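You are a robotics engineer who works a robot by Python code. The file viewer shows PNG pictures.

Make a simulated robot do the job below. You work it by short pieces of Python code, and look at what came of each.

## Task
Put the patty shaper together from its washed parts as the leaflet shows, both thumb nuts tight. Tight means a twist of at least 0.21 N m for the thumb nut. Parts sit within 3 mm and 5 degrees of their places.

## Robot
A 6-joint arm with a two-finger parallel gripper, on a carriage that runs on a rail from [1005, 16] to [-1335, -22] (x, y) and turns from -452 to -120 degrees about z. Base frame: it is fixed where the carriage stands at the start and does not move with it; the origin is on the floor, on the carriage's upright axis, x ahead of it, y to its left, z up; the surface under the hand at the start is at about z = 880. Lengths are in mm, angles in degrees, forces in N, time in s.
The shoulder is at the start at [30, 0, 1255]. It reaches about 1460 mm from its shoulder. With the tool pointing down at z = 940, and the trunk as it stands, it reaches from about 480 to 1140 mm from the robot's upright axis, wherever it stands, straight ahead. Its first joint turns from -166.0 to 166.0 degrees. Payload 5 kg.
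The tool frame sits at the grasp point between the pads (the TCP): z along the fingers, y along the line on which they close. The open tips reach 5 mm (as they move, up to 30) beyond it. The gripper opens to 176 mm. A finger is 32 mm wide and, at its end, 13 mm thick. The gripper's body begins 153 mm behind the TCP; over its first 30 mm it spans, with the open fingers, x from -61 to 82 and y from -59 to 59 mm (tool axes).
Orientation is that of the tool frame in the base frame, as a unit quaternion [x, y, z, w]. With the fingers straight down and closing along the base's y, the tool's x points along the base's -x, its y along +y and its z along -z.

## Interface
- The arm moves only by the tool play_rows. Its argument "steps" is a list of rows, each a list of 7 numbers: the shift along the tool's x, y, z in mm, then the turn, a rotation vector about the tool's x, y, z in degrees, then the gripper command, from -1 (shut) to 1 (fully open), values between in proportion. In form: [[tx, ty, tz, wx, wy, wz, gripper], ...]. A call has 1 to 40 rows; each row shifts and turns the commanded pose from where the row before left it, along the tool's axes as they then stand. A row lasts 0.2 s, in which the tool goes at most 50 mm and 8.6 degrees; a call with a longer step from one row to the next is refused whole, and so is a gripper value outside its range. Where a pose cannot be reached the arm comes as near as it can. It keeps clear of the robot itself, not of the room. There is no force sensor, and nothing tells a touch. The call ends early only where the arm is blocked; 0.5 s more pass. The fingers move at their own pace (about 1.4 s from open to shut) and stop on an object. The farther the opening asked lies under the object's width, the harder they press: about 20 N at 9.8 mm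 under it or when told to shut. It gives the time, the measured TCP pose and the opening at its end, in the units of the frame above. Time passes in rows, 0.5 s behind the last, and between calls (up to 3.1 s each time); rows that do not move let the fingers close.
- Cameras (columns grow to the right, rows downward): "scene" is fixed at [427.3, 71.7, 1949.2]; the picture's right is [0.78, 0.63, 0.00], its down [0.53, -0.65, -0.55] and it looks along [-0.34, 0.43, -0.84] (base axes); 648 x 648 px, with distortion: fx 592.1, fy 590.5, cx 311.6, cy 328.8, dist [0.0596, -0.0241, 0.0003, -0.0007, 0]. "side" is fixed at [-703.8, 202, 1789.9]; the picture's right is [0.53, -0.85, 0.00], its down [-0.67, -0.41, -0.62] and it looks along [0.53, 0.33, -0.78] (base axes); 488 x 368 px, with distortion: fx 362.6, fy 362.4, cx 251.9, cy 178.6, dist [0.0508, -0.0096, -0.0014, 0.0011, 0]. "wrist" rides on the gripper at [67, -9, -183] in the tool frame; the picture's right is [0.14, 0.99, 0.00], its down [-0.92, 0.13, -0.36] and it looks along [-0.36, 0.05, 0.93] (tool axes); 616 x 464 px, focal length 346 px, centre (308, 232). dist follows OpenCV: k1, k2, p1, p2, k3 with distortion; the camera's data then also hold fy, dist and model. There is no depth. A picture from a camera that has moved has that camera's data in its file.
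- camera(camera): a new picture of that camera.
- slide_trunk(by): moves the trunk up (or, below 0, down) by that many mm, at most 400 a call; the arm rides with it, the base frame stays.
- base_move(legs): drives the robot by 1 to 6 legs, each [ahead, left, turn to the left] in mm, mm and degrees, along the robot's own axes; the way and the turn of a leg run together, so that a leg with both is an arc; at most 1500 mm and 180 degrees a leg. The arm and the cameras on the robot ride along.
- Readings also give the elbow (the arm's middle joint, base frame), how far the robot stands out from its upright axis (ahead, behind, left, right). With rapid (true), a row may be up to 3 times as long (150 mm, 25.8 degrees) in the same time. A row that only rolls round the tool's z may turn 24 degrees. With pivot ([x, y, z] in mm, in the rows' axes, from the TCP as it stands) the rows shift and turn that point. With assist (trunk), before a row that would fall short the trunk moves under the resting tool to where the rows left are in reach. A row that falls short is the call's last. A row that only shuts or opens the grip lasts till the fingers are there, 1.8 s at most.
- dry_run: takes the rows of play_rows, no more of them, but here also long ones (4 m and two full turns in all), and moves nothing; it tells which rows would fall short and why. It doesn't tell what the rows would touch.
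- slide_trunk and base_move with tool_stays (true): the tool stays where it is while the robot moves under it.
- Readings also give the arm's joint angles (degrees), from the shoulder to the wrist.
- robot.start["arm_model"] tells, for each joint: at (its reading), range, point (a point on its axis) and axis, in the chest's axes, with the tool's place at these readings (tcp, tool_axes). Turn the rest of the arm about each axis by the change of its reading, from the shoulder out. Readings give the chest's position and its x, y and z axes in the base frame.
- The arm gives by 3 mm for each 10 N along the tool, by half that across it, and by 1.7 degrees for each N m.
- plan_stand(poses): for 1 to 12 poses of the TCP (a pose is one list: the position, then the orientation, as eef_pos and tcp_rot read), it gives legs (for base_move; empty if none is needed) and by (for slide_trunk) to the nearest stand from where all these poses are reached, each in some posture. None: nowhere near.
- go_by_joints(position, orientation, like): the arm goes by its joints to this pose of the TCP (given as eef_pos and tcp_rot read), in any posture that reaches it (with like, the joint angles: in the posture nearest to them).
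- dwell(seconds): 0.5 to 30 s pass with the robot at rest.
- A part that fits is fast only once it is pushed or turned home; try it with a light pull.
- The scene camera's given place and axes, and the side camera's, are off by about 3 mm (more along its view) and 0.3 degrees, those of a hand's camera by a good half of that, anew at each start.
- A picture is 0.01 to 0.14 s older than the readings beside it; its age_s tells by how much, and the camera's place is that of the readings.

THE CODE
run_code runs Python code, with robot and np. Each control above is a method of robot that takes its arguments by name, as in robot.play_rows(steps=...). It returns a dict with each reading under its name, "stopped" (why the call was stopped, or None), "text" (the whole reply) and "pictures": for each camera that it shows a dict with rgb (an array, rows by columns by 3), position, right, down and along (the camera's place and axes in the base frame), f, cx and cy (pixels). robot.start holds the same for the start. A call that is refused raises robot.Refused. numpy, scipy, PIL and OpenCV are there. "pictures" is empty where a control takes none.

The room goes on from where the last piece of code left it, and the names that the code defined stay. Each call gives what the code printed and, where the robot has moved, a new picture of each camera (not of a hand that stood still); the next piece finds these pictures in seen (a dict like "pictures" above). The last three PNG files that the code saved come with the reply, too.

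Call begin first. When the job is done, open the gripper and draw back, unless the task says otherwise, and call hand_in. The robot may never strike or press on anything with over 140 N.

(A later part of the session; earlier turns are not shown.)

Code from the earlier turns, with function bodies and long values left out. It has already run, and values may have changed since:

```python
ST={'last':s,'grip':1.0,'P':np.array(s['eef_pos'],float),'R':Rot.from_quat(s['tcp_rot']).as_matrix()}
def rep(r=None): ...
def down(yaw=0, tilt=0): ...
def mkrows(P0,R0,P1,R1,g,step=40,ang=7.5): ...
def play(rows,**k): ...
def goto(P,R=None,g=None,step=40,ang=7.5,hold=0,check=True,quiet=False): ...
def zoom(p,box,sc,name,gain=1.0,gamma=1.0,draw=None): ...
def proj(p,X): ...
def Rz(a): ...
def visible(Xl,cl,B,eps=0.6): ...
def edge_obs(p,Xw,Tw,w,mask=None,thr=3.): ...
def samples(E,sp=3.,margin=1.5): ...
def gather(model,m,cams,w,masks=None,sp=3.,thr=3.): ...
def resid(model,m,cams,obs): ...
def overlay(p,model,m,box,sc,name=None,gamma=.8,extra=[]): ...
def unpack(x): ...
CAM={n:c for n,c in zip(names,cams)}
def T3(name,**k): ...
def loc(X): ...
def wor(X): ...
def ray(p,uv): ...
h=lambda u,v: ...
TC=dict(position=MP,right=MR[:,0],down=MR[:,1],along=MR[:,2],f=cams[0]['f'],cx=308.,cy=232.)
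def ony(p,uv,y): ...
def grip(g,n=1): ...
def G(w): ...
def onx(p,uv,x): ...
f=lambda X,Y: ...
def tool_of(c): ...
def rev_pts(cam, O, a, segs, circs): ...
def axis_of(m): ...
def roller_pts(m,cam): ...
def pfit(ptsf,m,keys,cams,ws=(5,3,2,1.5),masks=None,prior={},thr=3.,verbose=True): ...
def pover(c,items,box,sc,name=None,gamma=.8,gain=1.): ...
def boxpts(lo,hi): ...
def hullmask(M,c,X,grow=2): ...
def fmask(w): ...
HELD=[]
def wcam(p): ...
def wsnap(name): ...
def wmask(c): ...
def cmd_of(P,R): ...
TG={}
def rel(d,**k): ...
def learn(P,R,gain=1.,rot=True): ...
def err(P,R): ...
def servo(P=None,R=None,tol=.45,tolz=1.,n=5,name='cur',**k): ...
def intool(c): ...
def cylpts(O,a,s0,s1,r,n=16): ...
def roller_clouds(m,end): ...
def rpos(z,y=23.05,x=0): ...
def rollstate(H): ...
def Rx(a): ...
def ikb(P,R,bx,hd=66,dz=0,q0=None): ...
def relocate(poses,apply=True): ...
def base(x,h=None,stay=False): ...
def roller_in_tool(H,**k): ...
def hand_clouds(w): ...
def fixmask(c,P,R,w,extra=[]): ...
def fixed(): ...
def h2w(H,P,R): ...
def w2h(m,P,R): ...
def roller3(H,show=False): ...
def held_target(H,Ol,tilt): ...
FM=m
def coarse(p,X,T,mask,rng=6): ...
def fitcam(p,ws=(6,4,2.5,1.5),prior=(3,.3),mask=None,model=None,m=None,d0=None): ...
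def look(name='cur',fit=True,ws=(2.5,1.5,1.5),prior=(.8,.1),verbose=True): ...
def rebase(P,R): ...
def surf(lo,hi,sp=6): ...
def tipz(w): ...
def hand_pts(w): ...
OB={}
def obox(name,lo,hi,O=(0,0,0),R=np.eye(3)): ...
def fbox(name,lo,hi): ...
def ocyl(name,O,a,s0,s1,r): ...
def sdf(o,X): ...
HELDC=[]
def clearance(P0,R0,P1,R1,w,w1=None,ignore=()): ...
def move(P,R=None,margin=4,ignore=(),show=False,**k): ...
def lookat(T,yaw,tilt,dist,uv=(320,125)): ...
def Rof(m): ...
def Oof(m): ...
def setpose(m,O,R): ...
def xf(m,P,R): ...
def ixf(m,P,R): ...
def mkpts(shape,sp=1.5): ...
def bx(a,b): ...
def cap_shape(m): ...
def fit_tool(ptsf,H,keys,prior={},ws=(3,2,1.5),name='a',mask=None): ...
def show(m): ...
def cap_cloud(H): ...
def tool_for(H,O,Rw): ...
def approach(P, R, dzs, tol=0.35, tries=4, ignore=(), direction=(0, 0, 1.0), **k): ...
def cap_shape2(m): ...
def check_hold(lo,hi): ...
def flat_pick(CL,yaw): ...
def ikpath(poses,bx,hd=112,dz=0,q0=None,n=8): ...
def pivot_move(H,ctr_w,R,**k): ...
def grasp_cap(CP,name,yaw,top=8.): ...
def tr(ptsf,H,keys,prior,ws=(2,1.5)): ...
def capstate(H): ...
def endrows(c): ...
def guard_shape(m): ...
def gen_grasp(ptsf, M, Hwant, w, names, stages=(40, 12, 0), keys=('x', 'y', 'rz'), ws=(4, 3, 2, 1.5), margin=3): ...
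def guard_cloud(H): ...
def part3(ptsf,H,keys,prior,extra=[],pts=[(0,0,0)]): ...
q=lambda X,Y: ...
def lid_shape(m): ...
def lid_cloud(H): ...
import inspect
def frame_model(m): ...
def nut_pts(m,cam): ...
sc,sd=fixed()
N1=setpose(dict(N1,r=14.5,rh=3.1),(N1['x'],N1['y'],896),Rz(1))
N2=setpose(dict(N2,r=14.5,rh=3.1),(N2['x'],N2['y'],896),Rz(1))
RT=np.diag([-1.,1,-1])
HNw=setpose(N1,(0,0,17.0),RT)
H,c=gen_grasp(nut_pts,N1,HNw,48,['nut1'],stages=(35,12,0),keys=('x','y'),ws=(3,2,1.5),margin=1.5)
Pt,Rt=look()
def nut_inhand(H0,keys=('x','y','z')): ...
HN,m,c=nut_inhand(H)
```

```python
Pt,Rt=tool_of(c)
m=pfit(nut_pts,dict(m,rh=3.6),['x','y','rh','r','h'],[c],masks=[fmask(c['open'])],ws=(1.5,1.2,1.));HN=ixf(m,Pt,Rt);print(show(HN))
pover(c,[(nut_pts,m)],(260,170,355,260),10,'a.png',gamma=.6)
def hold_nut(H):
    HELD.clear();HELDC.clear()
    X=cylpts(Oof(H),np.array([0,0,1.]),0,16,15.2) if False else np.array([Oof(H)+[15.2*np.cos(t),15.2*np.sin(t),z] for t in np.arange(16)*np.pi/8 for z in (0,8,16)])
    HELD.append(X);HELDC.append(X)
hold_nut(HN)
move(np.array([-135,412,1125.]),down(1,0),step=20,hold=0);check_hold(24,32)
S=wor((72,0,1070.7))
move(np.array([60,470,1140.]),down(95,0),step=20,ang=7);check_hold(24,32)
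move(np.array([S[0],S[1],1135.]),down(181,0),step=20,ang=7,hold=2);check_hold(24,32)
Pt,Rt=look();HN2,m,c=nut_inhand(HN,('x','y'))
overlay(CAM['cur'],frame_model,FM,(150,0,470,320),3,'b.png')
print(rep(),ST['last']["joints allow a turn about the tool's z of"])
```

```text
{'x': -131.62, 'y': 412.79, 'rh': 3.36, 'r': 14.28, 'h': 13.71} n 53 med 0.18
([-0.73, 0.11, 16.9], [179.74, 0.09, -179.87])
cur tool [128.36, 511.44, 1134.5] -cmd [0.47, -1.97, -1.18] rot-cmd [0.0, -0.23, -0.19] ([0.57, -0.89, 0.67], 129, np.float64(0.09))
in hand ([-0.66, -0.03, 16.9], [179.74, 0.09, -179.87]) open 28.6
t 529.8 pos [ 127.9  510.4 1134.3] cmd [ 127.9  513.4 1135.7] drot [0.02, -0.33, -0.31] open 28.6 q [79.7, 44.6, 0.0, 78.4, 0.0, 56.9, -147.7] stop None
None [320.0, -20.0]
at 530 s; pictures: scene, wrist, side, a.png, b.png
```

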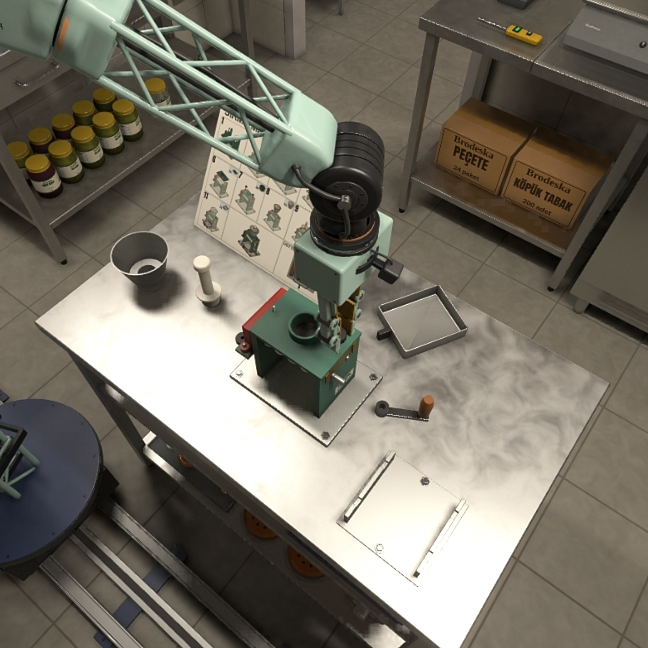

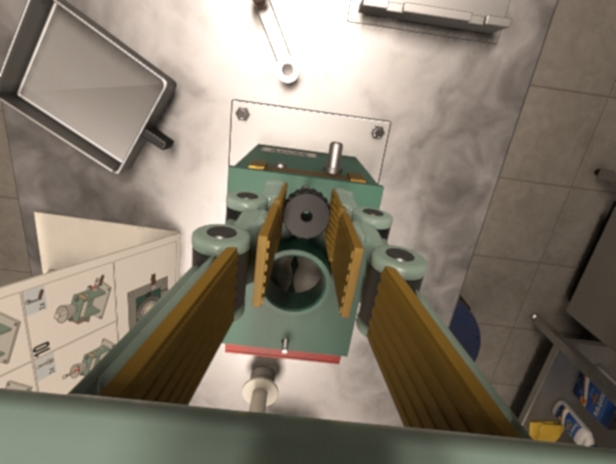

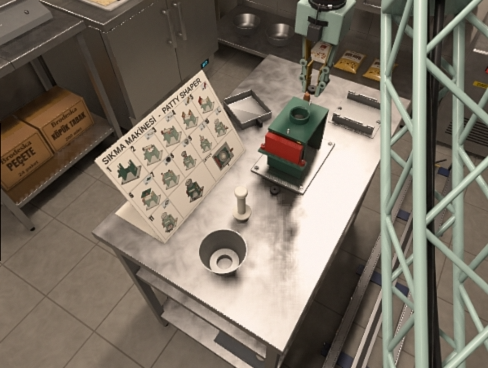

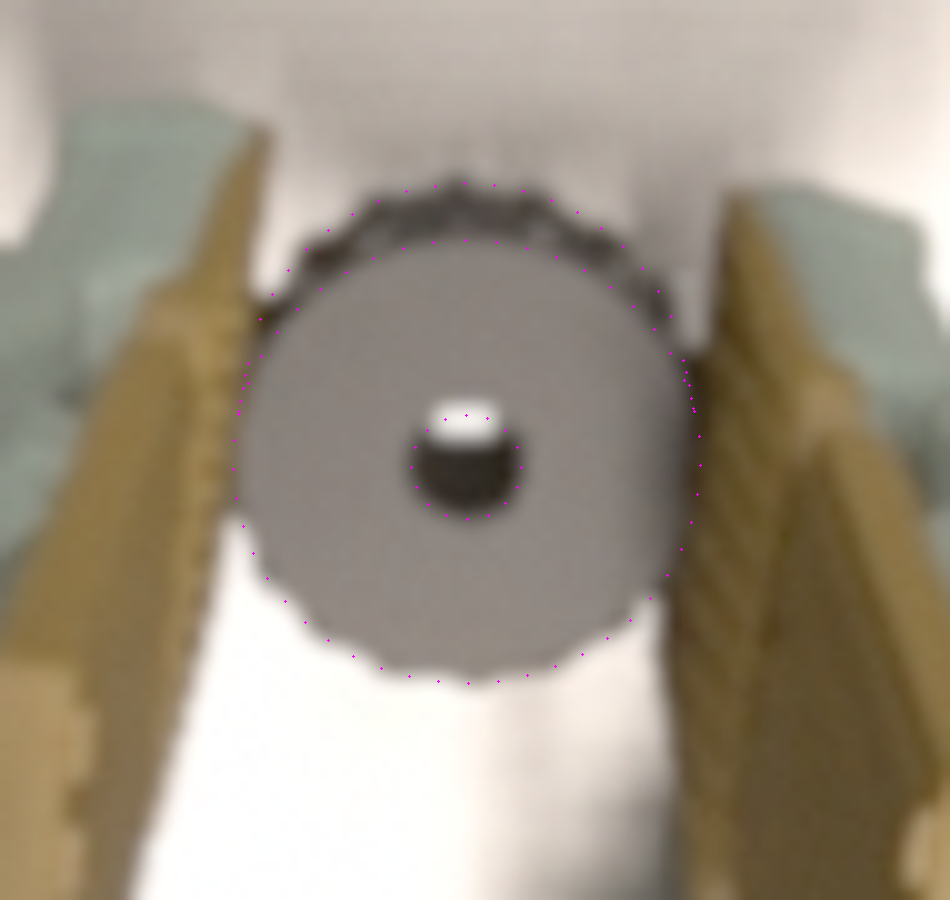

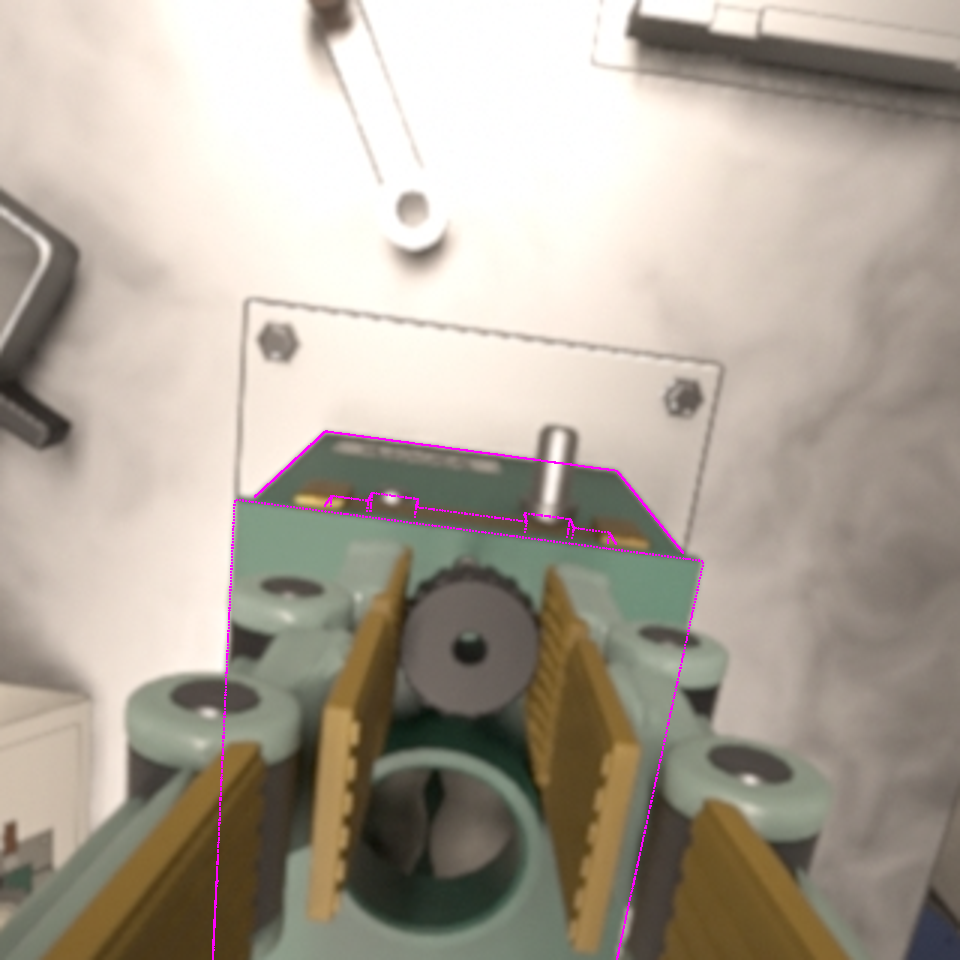

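```python
hb=np.array([-0.7,0.05,32.4])
Rn=down(181,0);Pn=S-Rn@hb
IGN_=['stud','lid','post','cap']
Pt,Rt=approach(Pn,Rn,[20,13,8,3],tol=.3,ignore=IGN_)
print(loc(Pt+Rt@hb))
c=CAM['cur'];zoom(c,(260,150,355,260),9,'a.png',gamma=.6)
sc,sd=fixed();zoom(sc,(305,315,370,380),12,'b.png',gamma=.7);print(rep())
```

```text
dz 20 err [-1.14, -0.67, 0.4] [0.13, -0.26, -0.43] ([0.93, -0.48, -0.2], 135, np.float64(0.05))
 dz 13 err [-0.17, -0.13, -1.14] [-0.1, 0.12, 0.07] ([1.59, -0.08, -0.4], 163, np.float64(0.05))
 dz 8 err [-0.04, 0.01, -0.3] [-0.18, 0.17, 0.11] ([0.51, 0.29, -0.44], 163, np.float64(0.06))
 dz 3 err [-0.14, -0.13, 0.44] [-0.17, 0.14, 0.06] ([0.46, -0.68, 0.03], 169, np.float64(0.08))
[  71.8   -0.2 1074.1]
t 532.4 pos [ 129.4  512.  1107.4] cmd [ 129.9  514.2 1107.5] drot [-0.41, -0.14, -0.14] open 28.6 q [79.7, 46.2, 0.0, 78.7, -0.1, 55.3, -148.2] stop None
None
at 532 s; pictures: scene, wrist, side, a.png, b.png
```

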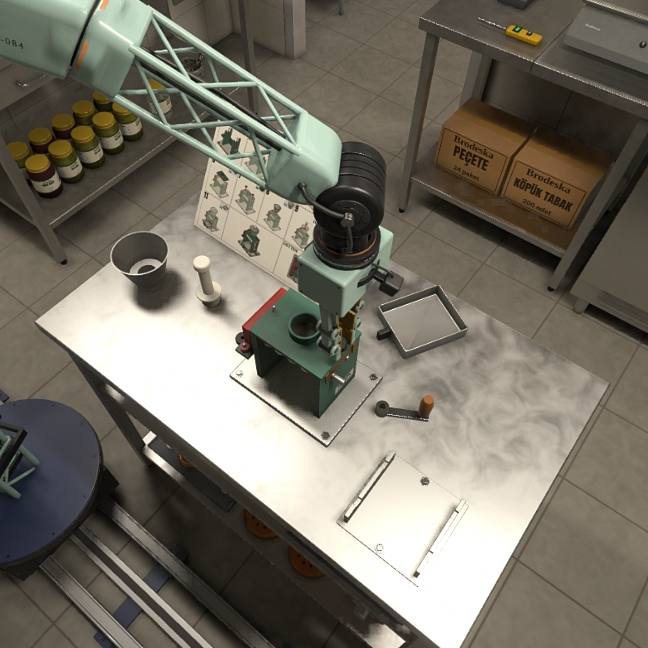

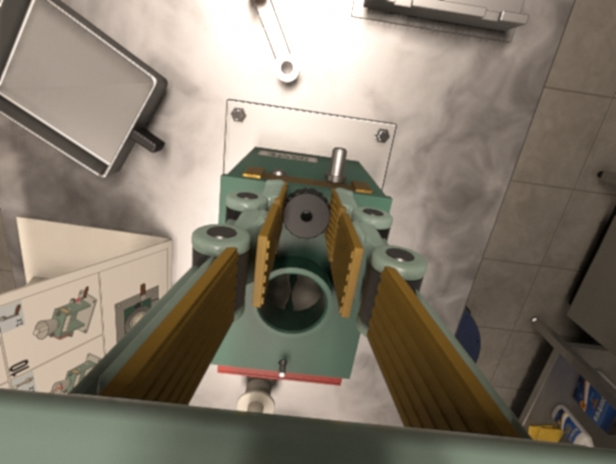

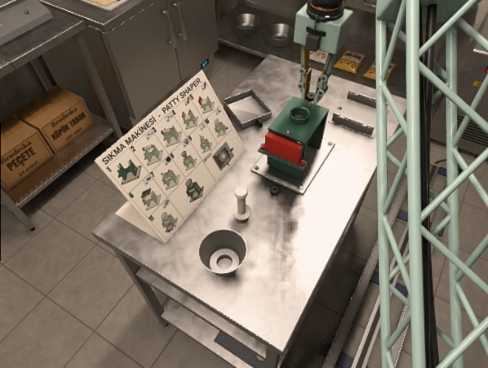

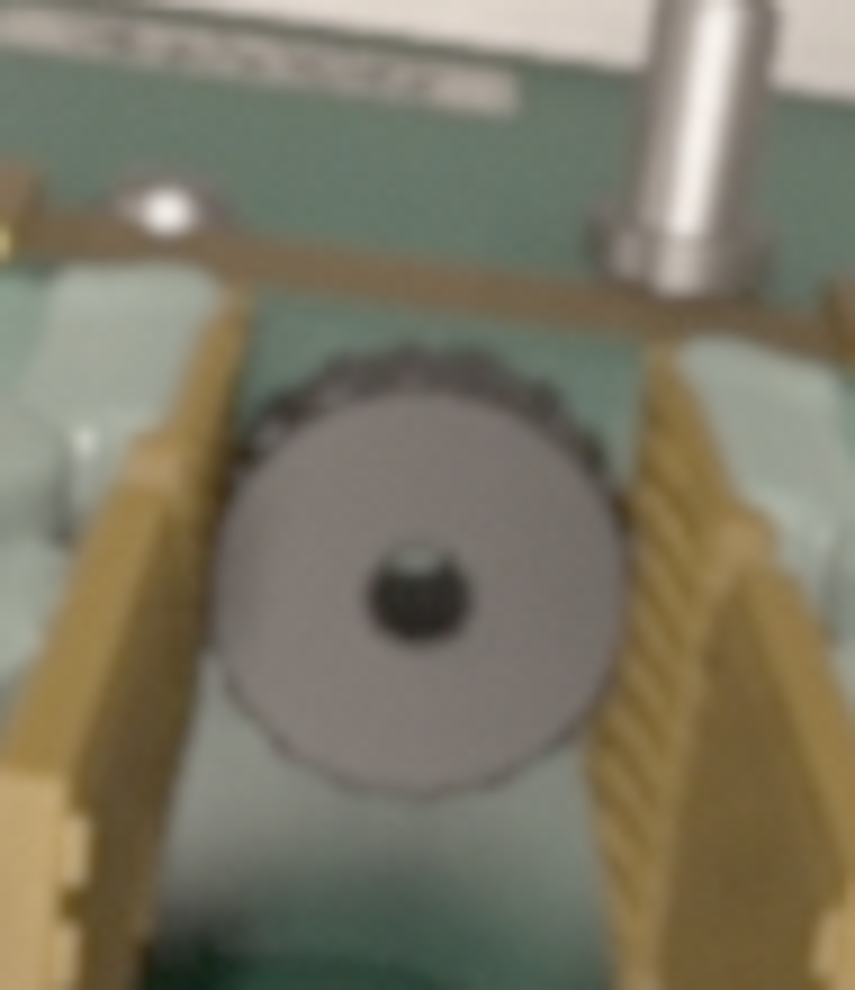

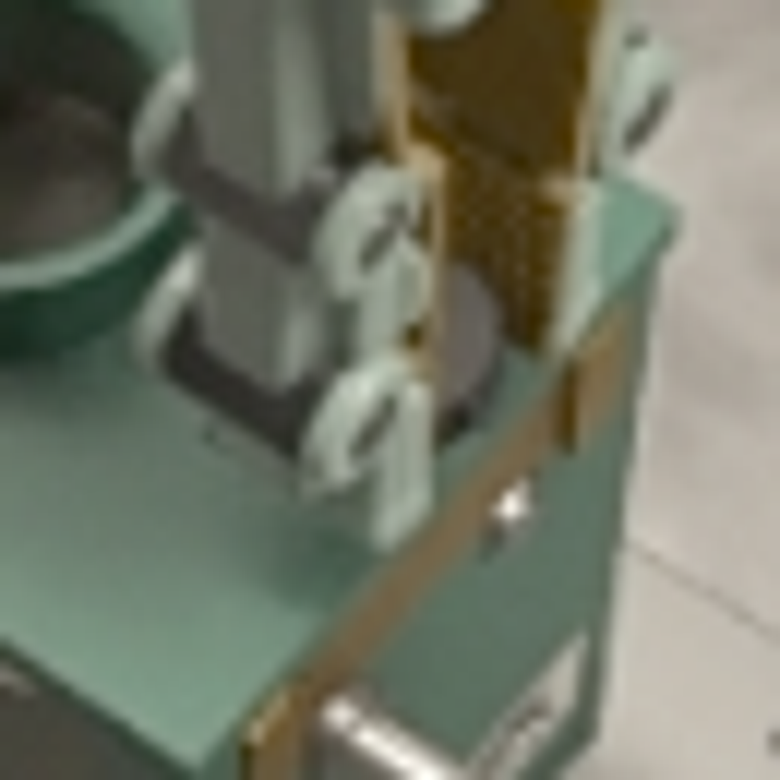

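```python
def nstat(tag=''):
    Pt,Rt=look(verbose=False);c=CAM['cur'];m=pfit(nut_pts,xf(HN,Pt,Rt),['x','y','z'],[c],masks=[fmask(c['open'])],ws=(2,1.5,1.2),prior={'z':1.5},verbose=False);H=ixf(m,Pt,Rt);e,er=err(Pt,Rt)
    print(tag,'bottom',np.round(loc(Pt+Rt@hb),2).tolist(),'err',np.round(e,2).tolist(),np.round(er,2).tolist(),'hand',np.round(Oof(H),2).tolist(),'open',c['open'],'q6',ST['last']['joint angles'][-1],ST['fit'][1:]);return Pt,Rt,e,er
for dz in [0,-3,-6,-9]:
    move(Pn+[0,0,dz],Rn,step=3,hold=1,ignore=IGN_,margin=1)
    Pt,Rt,e,er=nstat(dz)
    if e[2]>2.6: break
c=CAM['cur'];zoom(c,(260,150,355,260),9,'a.png',gamma=.6)
```

```text
0 bottom [72.95, -0.28, 1071.72] err [0.88, -0.32, 1.03] [0.11, -0.14, 0.04] hand [-0.13, -0.09, 14.57] open 28.6 q6 -148.3 (149, np.float64(0.08))
-3 bottom [72.22, 0.1, 1066.77] err [0.28, 0.15, -0.93] [-0.07, 0.12, 0.12] hand [-0.17, -0.09, 14.59] open 28.6 q6 -148.3 (170, np.float64(0.08))
-6 bottom [72.18, 0.06, 1064.75] err [0.25, 0.09, 0.04] [-0.04, 0.12, 0.08] hand [-0.09, -0.12, 14.5] open 28.6 q6 -148.3 (165, np.float64(0.08))
-9 bottom [71.72, 0.08, 1060.34] err [-0.27, 0.13, -1.36] [-0.11, 0.02, 0.13] hand [-0.33, -0.19, 14.29] open 28.6 q6 -148.2 (164, np.float64(0.07))
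at 535 s; pictures: scene, wrist, side, a.png
```

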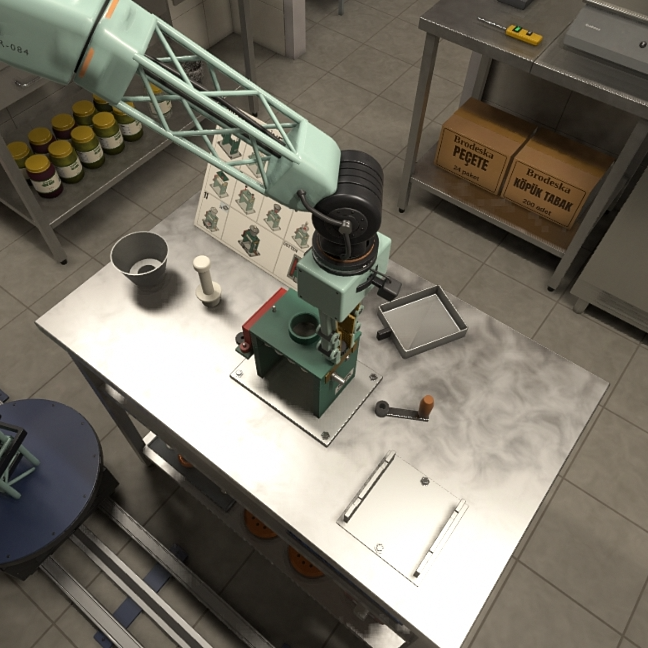

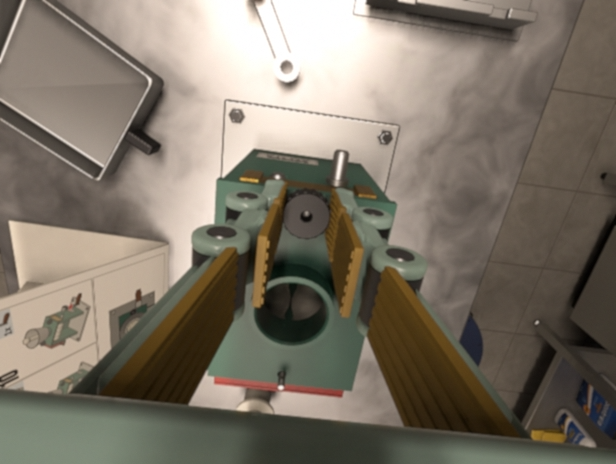

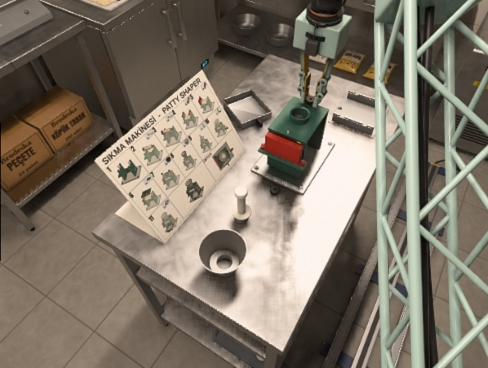

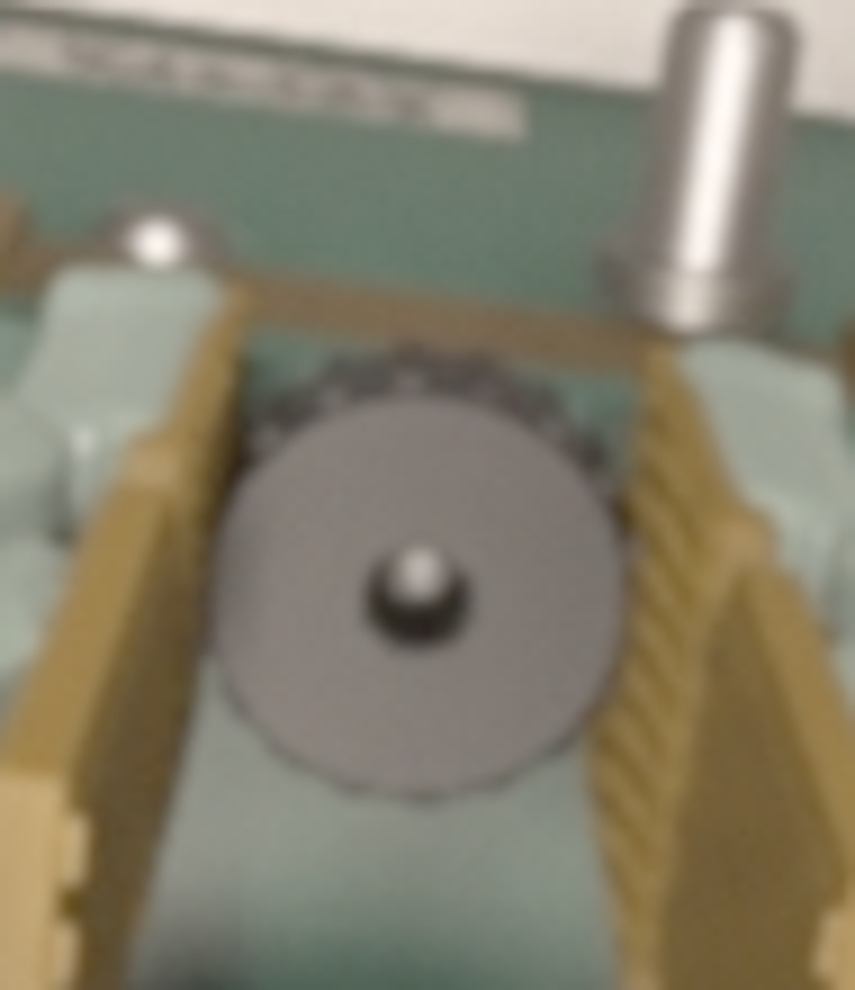

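```python
for dz in [-11,-13,-15]:
    move(Pn+[0,0,dz],Rn,step=3,hold=1,ignore=IGN_+['wall'],margin=1)
    Pt,Rt,e,er=nstat(dz)
    if e[2]>1.6: break
c=CAM['cur'];zoom(c,(260,150,355,260),9,'a.png',gamma=.6)
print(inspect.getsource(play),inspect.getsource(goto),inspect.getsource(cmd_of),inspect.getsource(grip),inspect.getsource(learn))
```

```text
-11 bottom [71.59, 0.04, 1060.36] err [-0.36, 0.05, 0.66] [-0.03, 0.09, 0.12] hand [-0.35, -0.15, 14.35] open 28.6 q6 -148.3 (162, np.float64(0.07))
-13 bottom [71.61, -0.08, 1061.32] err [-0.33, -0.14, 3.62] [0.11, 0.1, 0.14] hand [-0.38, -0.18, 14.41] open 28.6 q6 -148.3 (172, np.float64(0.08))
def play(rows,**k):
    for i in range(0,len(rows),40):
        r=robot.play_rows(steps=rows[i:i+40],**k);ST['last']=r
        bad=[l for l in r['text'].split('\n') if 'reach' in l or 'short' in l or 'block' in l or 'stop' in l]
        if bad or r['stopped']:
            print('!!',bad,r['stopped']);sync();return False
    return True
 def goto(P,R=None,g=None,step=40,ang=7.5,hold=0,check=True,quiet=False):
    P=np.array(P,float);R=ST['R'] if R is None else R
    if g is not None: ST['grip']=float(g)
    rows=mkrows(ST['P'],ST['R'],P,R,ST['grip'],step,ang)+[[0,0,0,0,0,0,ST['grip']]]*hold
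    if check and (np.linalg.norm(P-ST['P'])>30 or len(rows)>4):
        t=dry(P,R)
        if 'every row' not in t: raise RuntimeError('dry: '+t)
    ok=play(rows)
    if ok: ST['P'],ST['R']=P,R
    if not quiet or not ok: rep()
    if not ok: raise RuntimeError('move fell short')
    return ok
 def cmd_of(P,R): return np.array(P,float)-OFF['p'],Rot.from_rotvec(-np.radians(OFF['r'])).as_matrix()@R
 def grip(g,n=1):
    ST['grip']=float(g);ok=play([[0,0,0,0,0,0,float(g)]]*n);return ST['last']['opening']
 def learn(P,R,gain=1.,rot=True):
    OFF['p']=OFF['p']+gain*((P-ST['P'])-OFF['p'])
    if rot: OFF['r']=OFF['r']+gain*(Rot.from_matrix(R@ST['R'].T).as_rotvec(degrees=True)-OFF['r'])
at 536 s; pictures: scene, wrist, side, a.png
```

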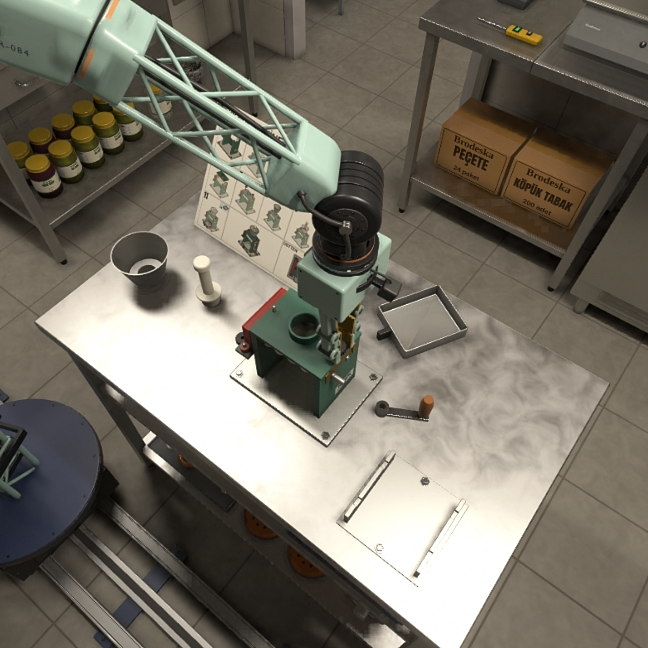

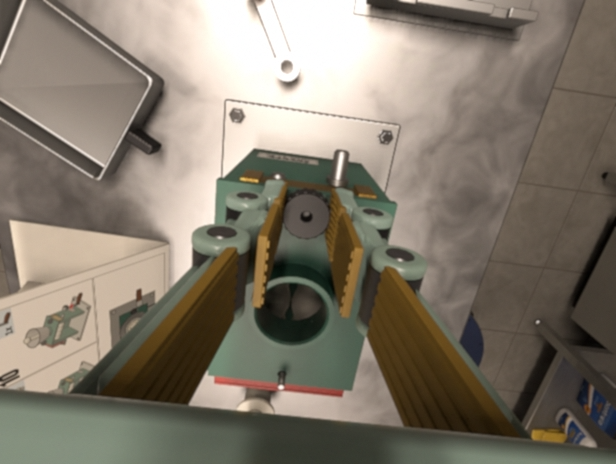

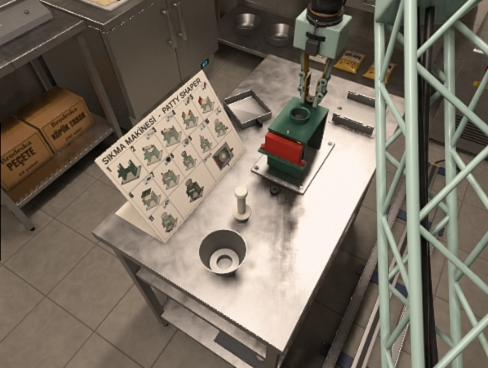

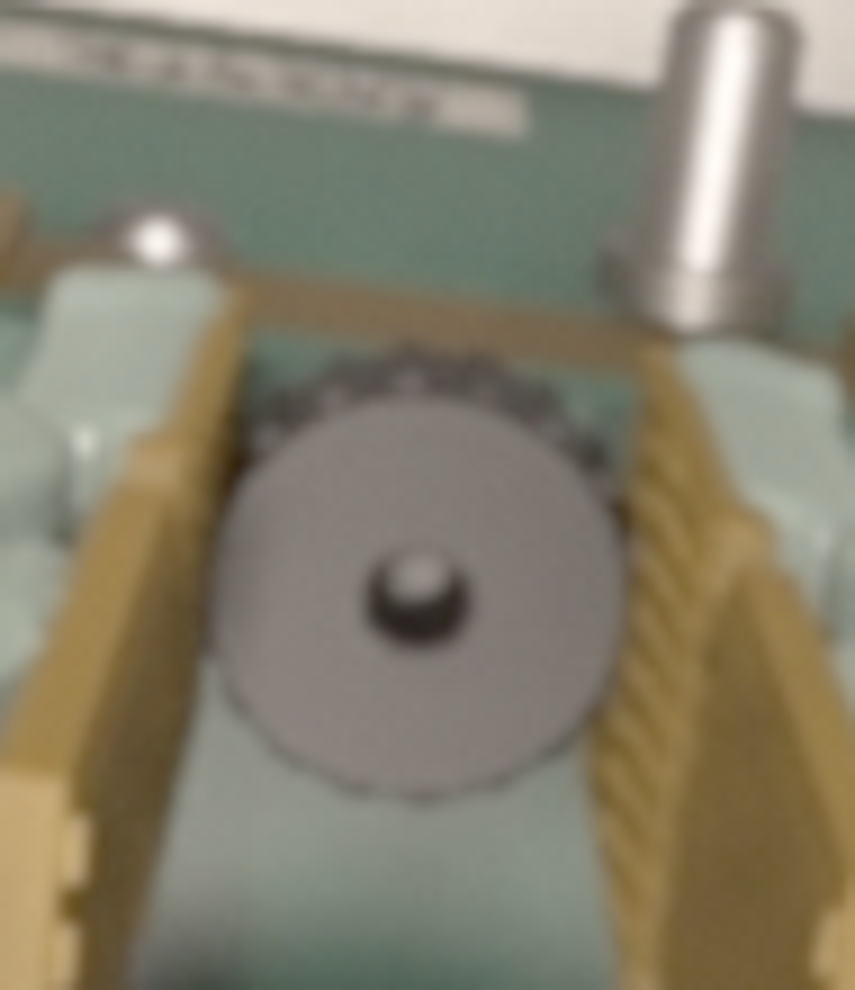

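```python
from scipy.ndimage import map_coordinates
def ribs(c,H,n=None,plot=False):
    # phase of the knurl ribs in the tool frame, from the camera-side rim
    O=Oof(H);th=np.radians(np.arange(-62,62.1,1.));g=c['rgb'].astype(float).mean(2);out=[]
    for rr,z in [(14.6,4),(14.6,7),(14.8,10),(15.,11)]:
        X=np.c_[O[0]+rr*np.cos(th),O[1]+rr*np.sin(th),O[2]+z+0*th];uv=proj(TC,X);v=map_coordinates(g,[uv[:,1],uv[:,0]],order=1)
        v=v-np.polyval(np.polyfit(th,v,3),th);out.append(v)
    th2=np.radians(np.arange(125,235.1,1.));X=np.c_[O[0]+14.6*np.cos(th2),O[1]+14.6*np.sin(th2),O[2]+.3+0*th2];uv=proj(TC,X);v2=map_coordinates(g,[uv[:,1],uv[:,0]],order=1);v2=v2-np.polyval(np.polyfit(th2,v2,3),th2)
    f=lambda v,t,n:(v*np.hanning(len(t))*np.exp(-1j*n*t)).sum()/len(t)*4
    if n is None:
        return [[round(abs(f(v,t,k)),1) for k in range(14,24)] for v,t in [(o,th) for o in out]+[(v2,th2)]]
    return [(round(abs(f(v,t,n)),1),round(-np.degrees(np.angle(f(v,t,n)))/n,1)) for v,t in [(o,th) for o in out]+[(v2,th2)]]
for r_ in ribs(CAM['cur'],HN): print(np.array(r_))
print(np.array(ribs(CAM['cur'],HN,18)).tolist())
NS={'yaw':181.,'z':1059.0,'S':S.copy()}
def nturn(d,dz=0,ang=8,stat=True):
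    n=int(np.ceil(abs(d)/ang));rows=[];P0,R0=ST['P'],ST['R'];y0,z0=NS['yaw'],NS['z']
    for i in range(1,n+1):
        R=down(y0-d*i/n,0);P=np.array([NS['S'][0],NS['S'][1],z0+dz*i/n])-R@hb;Pc,Rc=cmd_of(P,R)
        rows+=mkrows(P0,R0,Pc,Rc,ST['grip'],40,8.5);P0,R0=Pc,Rc
    ok=play(rows+[[0,0,0,0,0,0,ST['grip']]])
    if not ok: print(rep());raise RuntimeError('short')
    ST['P'],ST['R']=P0,R0;TG['P'],TG['R']=P,R;NS['yaw']=y0-d;NS['z']=z0+dz
    if stat:
        Pt,Rt,e,er=nstat('yaw %.0f'%NS['yaw']);print('    ribs',np.array(ribs(CAM['cur'],HN,18)).tolist(),'read z %.1f'%ST['last']['eef_pos'][2]);return e,er
move(np.array([S[0],S[1],NS['z']])-Rn@hb,Rn,step=3,hold=1,ignore=IGN_+['wall'],margin=1)
for i in range(3): nturn(40,-.15)
print(rep())
```

```text
[3.4 5.8 7.6 8.2 7.4 5.6 3.5 2.  1.6 1.4]
[3.3 4.5 4.8 3.9 2.2 0.5 0.8 1.3 1.1 0.7]
[1.7 2.  2.3 3.  3.7 3.9 3.4 2.5 1.4 0.6]
[0.9 1.8 3.1 4.4 5.1 4.9 3.9 2.5 1.1 0.2]
[2.8 3.7 4.4 4.8 4.8 4.2 3.4 2.4 1.5 0.9]
[[7.4, 8.8], [2.2, -9.8], [3.7, -2.1], [5.1, -1.7], [4.8, 1.9]]
yaw 141 bottom [71.34, 0.28, 1061.22] err [-0.53, 0.22, 2.36] [0.1, 0.23, 0.12] hand [-0.56, -0.18, 14.87] open 28.6 q6 -108.5 (115, np.float64(0.13))
    ribs [[6.9, 8.5], [1.5, 8.8], [3.5, -1.6], [4.5, -1.9], [4.6, 1.7]] read z 1094.7
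yaw 101 bottom [71.98, 0.51, 1061.56] err [0.18, 0.45, 2.85] [0.11, 0.37, 0.21] hand [-0.06, -0.06, 15.13] open 28.6 q6 -68.4 (225, np.float64(0.21))
    ribs [[3.2, -1.8], [0.9, -2.3], [0.5, 2.1], [0.9, 4.0], [6.9, 1.2]] read z 1094.6
yaw 61 bottom [71.68, 0.46, 1060.47] err [-0.19, 0.28, 1.92] [0.31, 0.23, 0.2] hand [-0.81, -0.1, 16.51] open 28.6 q6 -28.5 (229, np.float64(0.22))
    ribs [[0.9, 7.9], [0.2, 8.8], [0.9, -3.6], [1.2, -3.6], [7.6, 2.5]] read z 1094.5
t 540.4 pos [ 129.2  511.9 1094.5] cmd [ 128.9  513.5 1092.3] drot [0.02, -0.02, -0.09] open 28.6 q [79.9, 46.7, 0.0, 79.3, 0.4, 54.1, -28.5] stop None
None
at 540 s; pictures: scene, wrist, side
```

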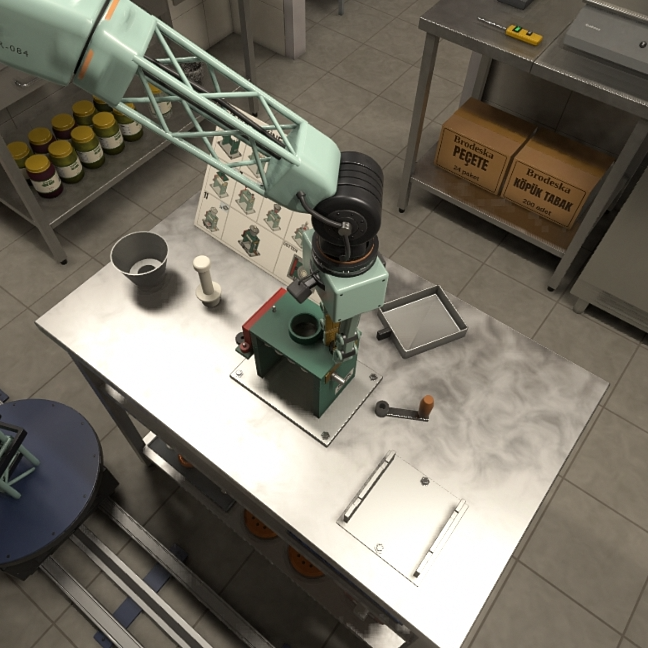

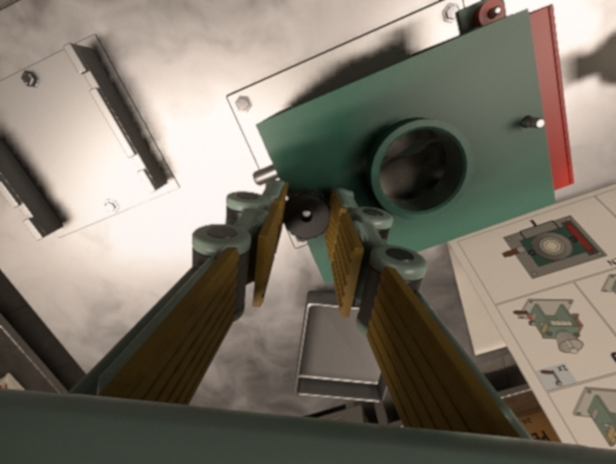

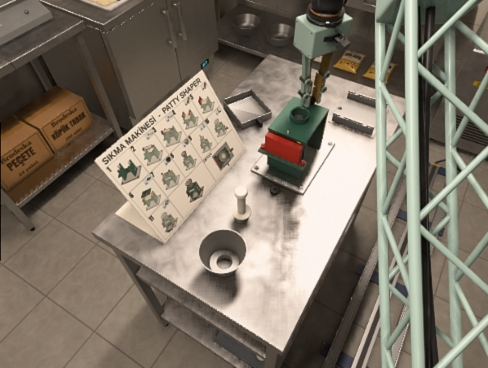

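```python
for d in (50,50,50,30): nturn(d,-.1)
print(rep(),ST['last']["joints allow a turn about the tool's z of"])
c=CAM['cur'];zoom(c,(260,150,355,260),9,'a.png',gamma=.6)
```

```text
yaw 11 bottom [71.0, 0.1, 1061.41] err [-0.9, 0.02, 2.96] [0.11, 0.17, 0.35] hand [-0.68, -0.11, 16.08] open 28.6 q6 21.4 (78, np.float64(0.08))
    ribs [[14.7, 7.6], [6.1, 8.1], [1.7, -4.0], [2.4, -3.5], [22.6, 0.3]] read z 1094.3
yaw -39 bottom [73.78, -0.05, 1061.55] err [1.85, -0.09, 3.2] [0.11, 0.13, 0.4] hand [-0.47, -0.07, 16.17] open 28.6 q6 71.4 (89, np.float64(0.08))
    ribs [[1.2, 6.2], [0.6, 3.7], [1.3, -2.2], [2.0, -2.5], [12.3, 1.4]] read z 1093.2
yaw -89 bottom [72.44, -0.47, 1061.01] err [0.5, -0.48, 2.76] [0.02, 0.1, 0.29] hand [0.09, -0.33, 14.87] open 28.6 q6 121.5 (222, np.float64(0.17))
    ribs [[3.2, 9.3], [3.3, -6.8], [5.2, -4.7], [5.9, -4.6], [4.4, 2.6]] read z 1093.1
yaw -119 bottom [71.77, -1.36, 1060.71] err [-0.08, -1.2, 2.55] [-0.3, 0.22, 0.1] hand [-0.52, -0.23, 15.42] open 28.6 q6 151.8 (216, np.float64(0.19))
    ribs [[5.9, 7.4], [1.8, 9.1], [4.6, -4.0], [5.7, -3.7], [2.8, 0.5]] read z 1092.9
t 546.6 pos [ 130.1  512.5 1092.9] cmd [ 129.5  514.8 1091.9] drot [-0.45, 0.1, 0.01] open 28.6 q [79.7, 46.9, 0.0, 79.0, -0.1, 54.5, 151.8] stop None
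None [20.0, -320.0]
at 547 s; pictures: scene, wrist, side, a.png
```

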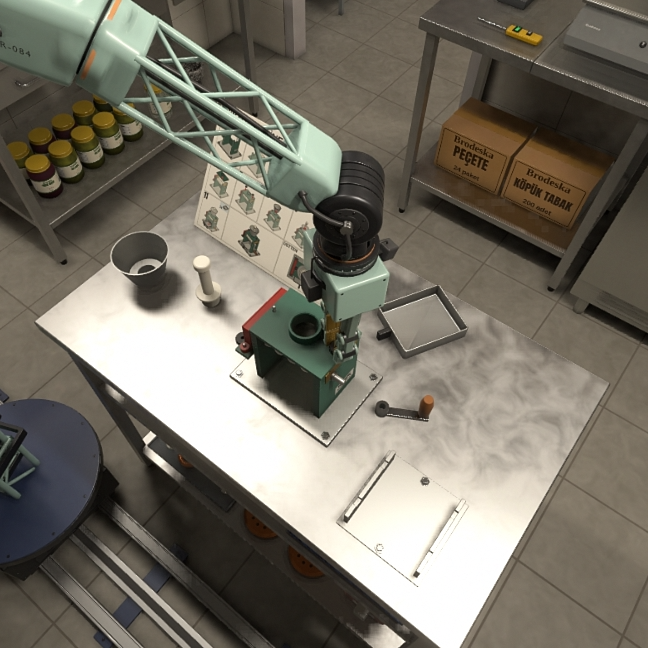

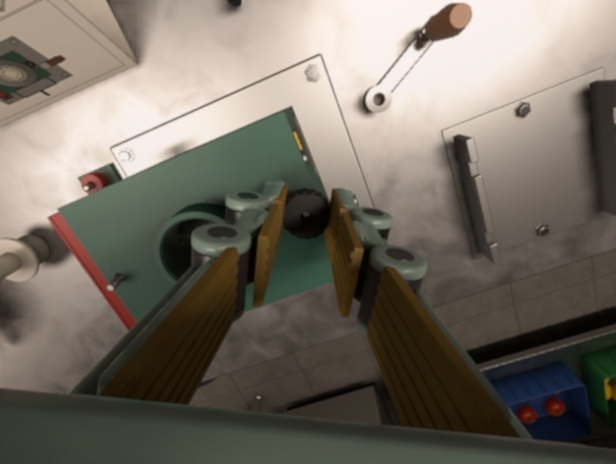

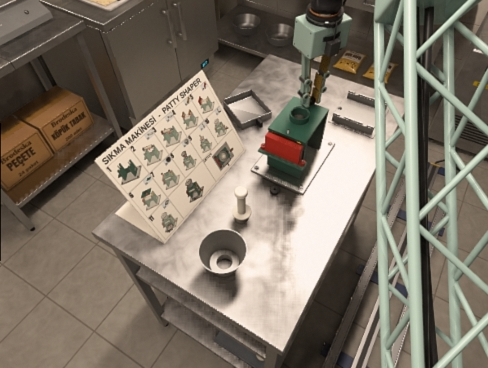

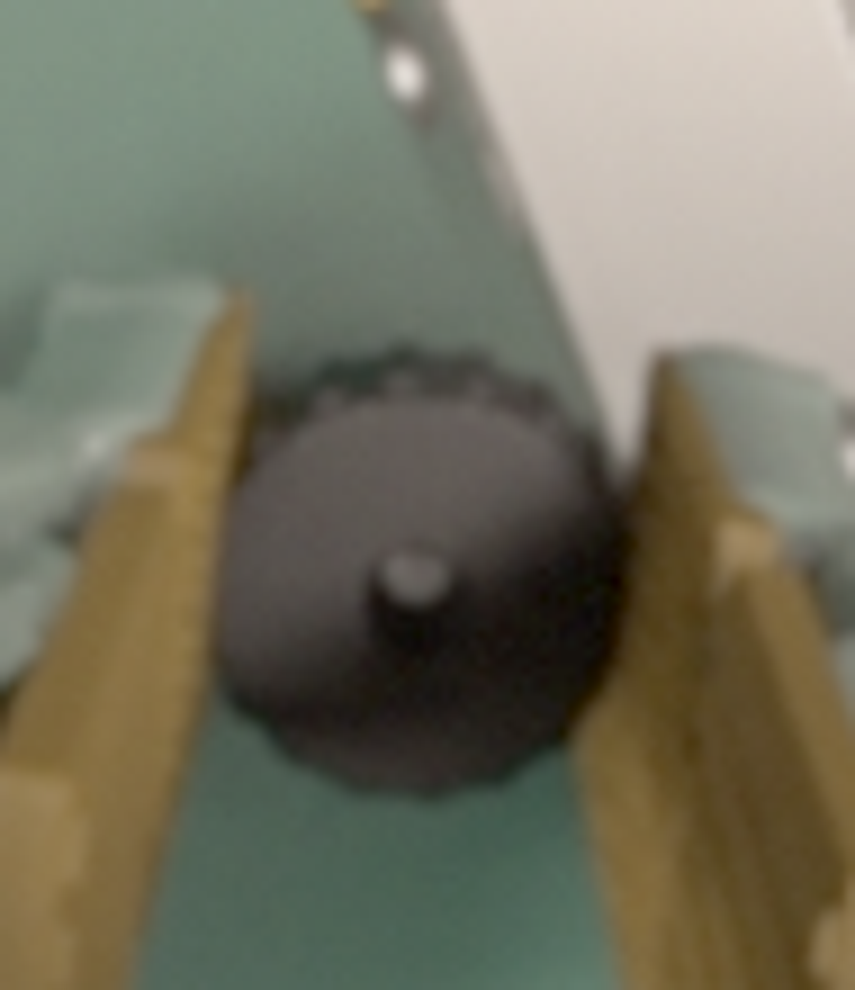

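```python
P0=TG['P'].copy()
move(P0+[0,0,4.0],step=2,hold=2,ignore=IGN_+['wall'],margin=1);nstat('pull 4');print(rep())
move(P0+[0,0,1.0],step=2,hold=2,ignore=IGN_+['wall'],margin=1);nstat('back');print(rep())
```

```text
pull 4 bottom [71.76, -1.44, 1060.75] err [-0.08, -1.28, -1.4] [-0.29, 0.25, 0.08] hand [-0.45, -0.19, 15.33] open 28.6 q6 151.8 (214, np.float64(0.17))
t 547.4 pos [ 130.1  512.4 1092.9] cmd [ 129.5  514.8 1095.9] drot [-0.45, 0.1, 0.01] open 28.6 q [79.7, 46.9, 0.0, 79.0, -0.1, 54.5, 151.8] stop None
None
back bottom [71.75, -1.37, 1060.75] err [-0.06, -1.23, 1.59] [-0.25, 0.3, 0.09] hand [-0.34, -0.14, 15.07] open 28.6 q6 151.7 (215, np.float64(0.18))
t 548.3 pos [ 130.1  512.4 1092.9] cmd [ 129.5  514.8 1092.9] drot [-0.35, 0.16, 0.01] open 28.6 q [79.7, 46.9, 0.0, 78.9, 0.0, 54.5, 151.7] stop None
None
at 548 s; pictures: scene, wrist, side
```

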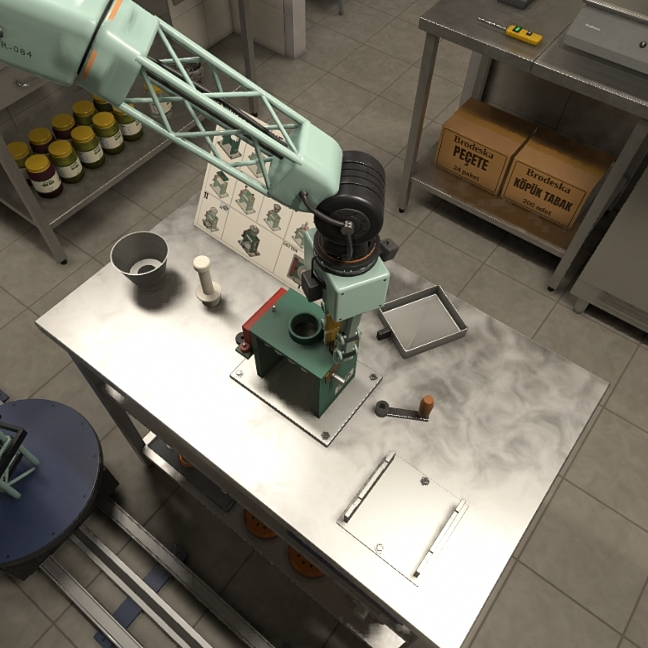

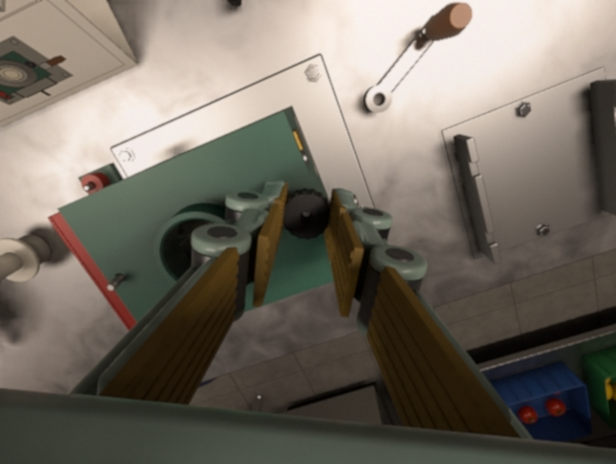

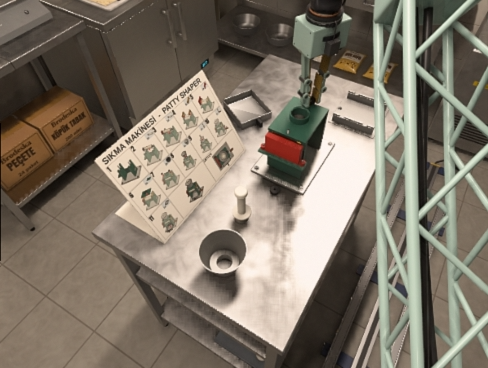

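```python
hb=np.array([0,0,32.4]);NS['z']=1060.0
def rewind(yaw=196.,z=None):
    global HN
    grip(G(42))
    nturn(NS['yaw']-yaw,0 if z is None else z-NS['z'],stat=False)
    for i in range(3):
        Pt,Rt=look(verbose=False);e,er=err(Pt,Rt);print('  open err',np.round(e,2).tolist(),np.round(er,2).tolist(),ST['fit'][1:])
        if np.abs(e[:2]).max()<.6 and abs(e[2])<1.0 and np.abs(er[:2]).max()<.35: break
        learn(Pt,Rt,.7);move(TG['P'],TG['R'],hold=1,ignore=IGN_+['wall'],margin=1)
    c=CAM['cur'];m=pfit(nut_pts,xf(HN,Pt,Rt),['x','y'],[c],masks=[fmask(c['open'])],ws=(2,1.5,1.2),verbose=False);HN=ixf(m,Pt,Rt);print('  nut in tool',Oof(HN).round(2),'at',loc(Oof(m)).round(2))
    grip(-1);nstat('shut');print('    ribs',np.array(ribs(CAM['cur'],HN,18)).tolist(),'read z %.1f'%ST['last']['eef_pos'][2])
HELDC.clear()
rewind()
for d in (50,70,70,70,70): nturn(d,-d/360*1.2)
print(rep())
c=CAM['cur'];zoom(c,(260,150,355,260),9,'a.png',gamma=.6)
```

```text
open err [1.04, -0.3, 2.66] [0.19, 0.26, 0.15] (127, np.float64(0.06))
  open err [-0.14, -0.22, 0.39] [-0.19, -0.13, 0.19] (128, np.float64(0.07))
  nut in tool [-0.7  0.  16.9] at [  71.2   -0.5 1075.9]
shut bottom [71.71, -0.12, 1060.3] err [-0.36, 0.02, 0.3] [-0.25, -0.14, 0.2] hand [-0.37, -0.0, 15.67] open 28.9 q6 -162.9 (136, np.float64(0.1))
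    ribs [[4.3, 3.4], [2.1, 5.8], [2.7, -8.6], [3.8, -7.8], [3.5, -5.8]] read z 1092.4
yaw 146 bottom [71.66, 0.02, 1059.29] err [-0.31, 0.18, -0.55] [-0.29, 0.06, -0.05] hand [-0.28, -0.1, 14.97] open 28.9 q6 -112.8 (122, np.float64(0.14))
    ribs [[9.1, 2.7], [4.1, 3.7], [3.3, -8.2], [5.3, -7.4], [5.6, -5.4]] read z 1092.2
yaw 76 bottom [71.56, 0.34, 1058.65] err [-0.4, 0.5, -0.95] [-0.31, 0.08, -0.25] hand [0.07, -0.02, 15.44] open 28.9 q6 -42.5 (223, np.float64(0.2))
    ribs [[1.3, 2.1], [0.6, 3.4], [1.1, 8.9], [1.4, 9.3], [6.7, -3.9]] read z 1092.2
yaw 6 bottom [72.66, -0.02, 1059.43] err [0.61, 0.07, 0.06] [-0.15, -0.08, -0.21] hand [-0.13, -0.04, 14.69] open 28.9 q6 27.3 (75, np.float64(0.06))
    ribs [[11.2, 2.8], [6.0, 3.9], [1.6, 9.8], [2.1, -8.8], [10.4, -4.0]] read z 1092.0
yaw -64 bottom [72.66, -0.07, 1059.31] err [0.72, -0.03, 0.18] [-0.04, 0.1, -0.02] hand [-0.32, -0.22, 15.7] open 28.9 q6 97.0 (103, np.float64(0.09))
    ribs [[1.2, 4.7], [0.8, 8.2], [1.5, -7.9], [2.3, -7.3], [14.6, -4.4]] read z 1091.7
yaw -134 bottom [72.06, -0.16, 1058.67] err [0.18, -0.03, -0.23] [-0.23, 0.2, -0.05] hand [-0.21, -0.06, 14.76] open 28.9 q6 167.0 (126, np.float64(0.17))
    ribs [[6.3, 2.8], [2.6, 4.4], [3.9, -8.7], [5.7, -8.0], [3.3, -5.3]] read z 1091.0
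t 570.1 pos [ 128.7  512.8 1091. ] cmd [ 128.5  514.4 1090.8] drot [-0.03, 0.3, -0.27] open 28.9 q [79.7, 46.9, 0.0, 79.2, 0.0, 54.1, 167.0] stop None
None
at 570 s; pictures: scene, wrist, side, a.png
```

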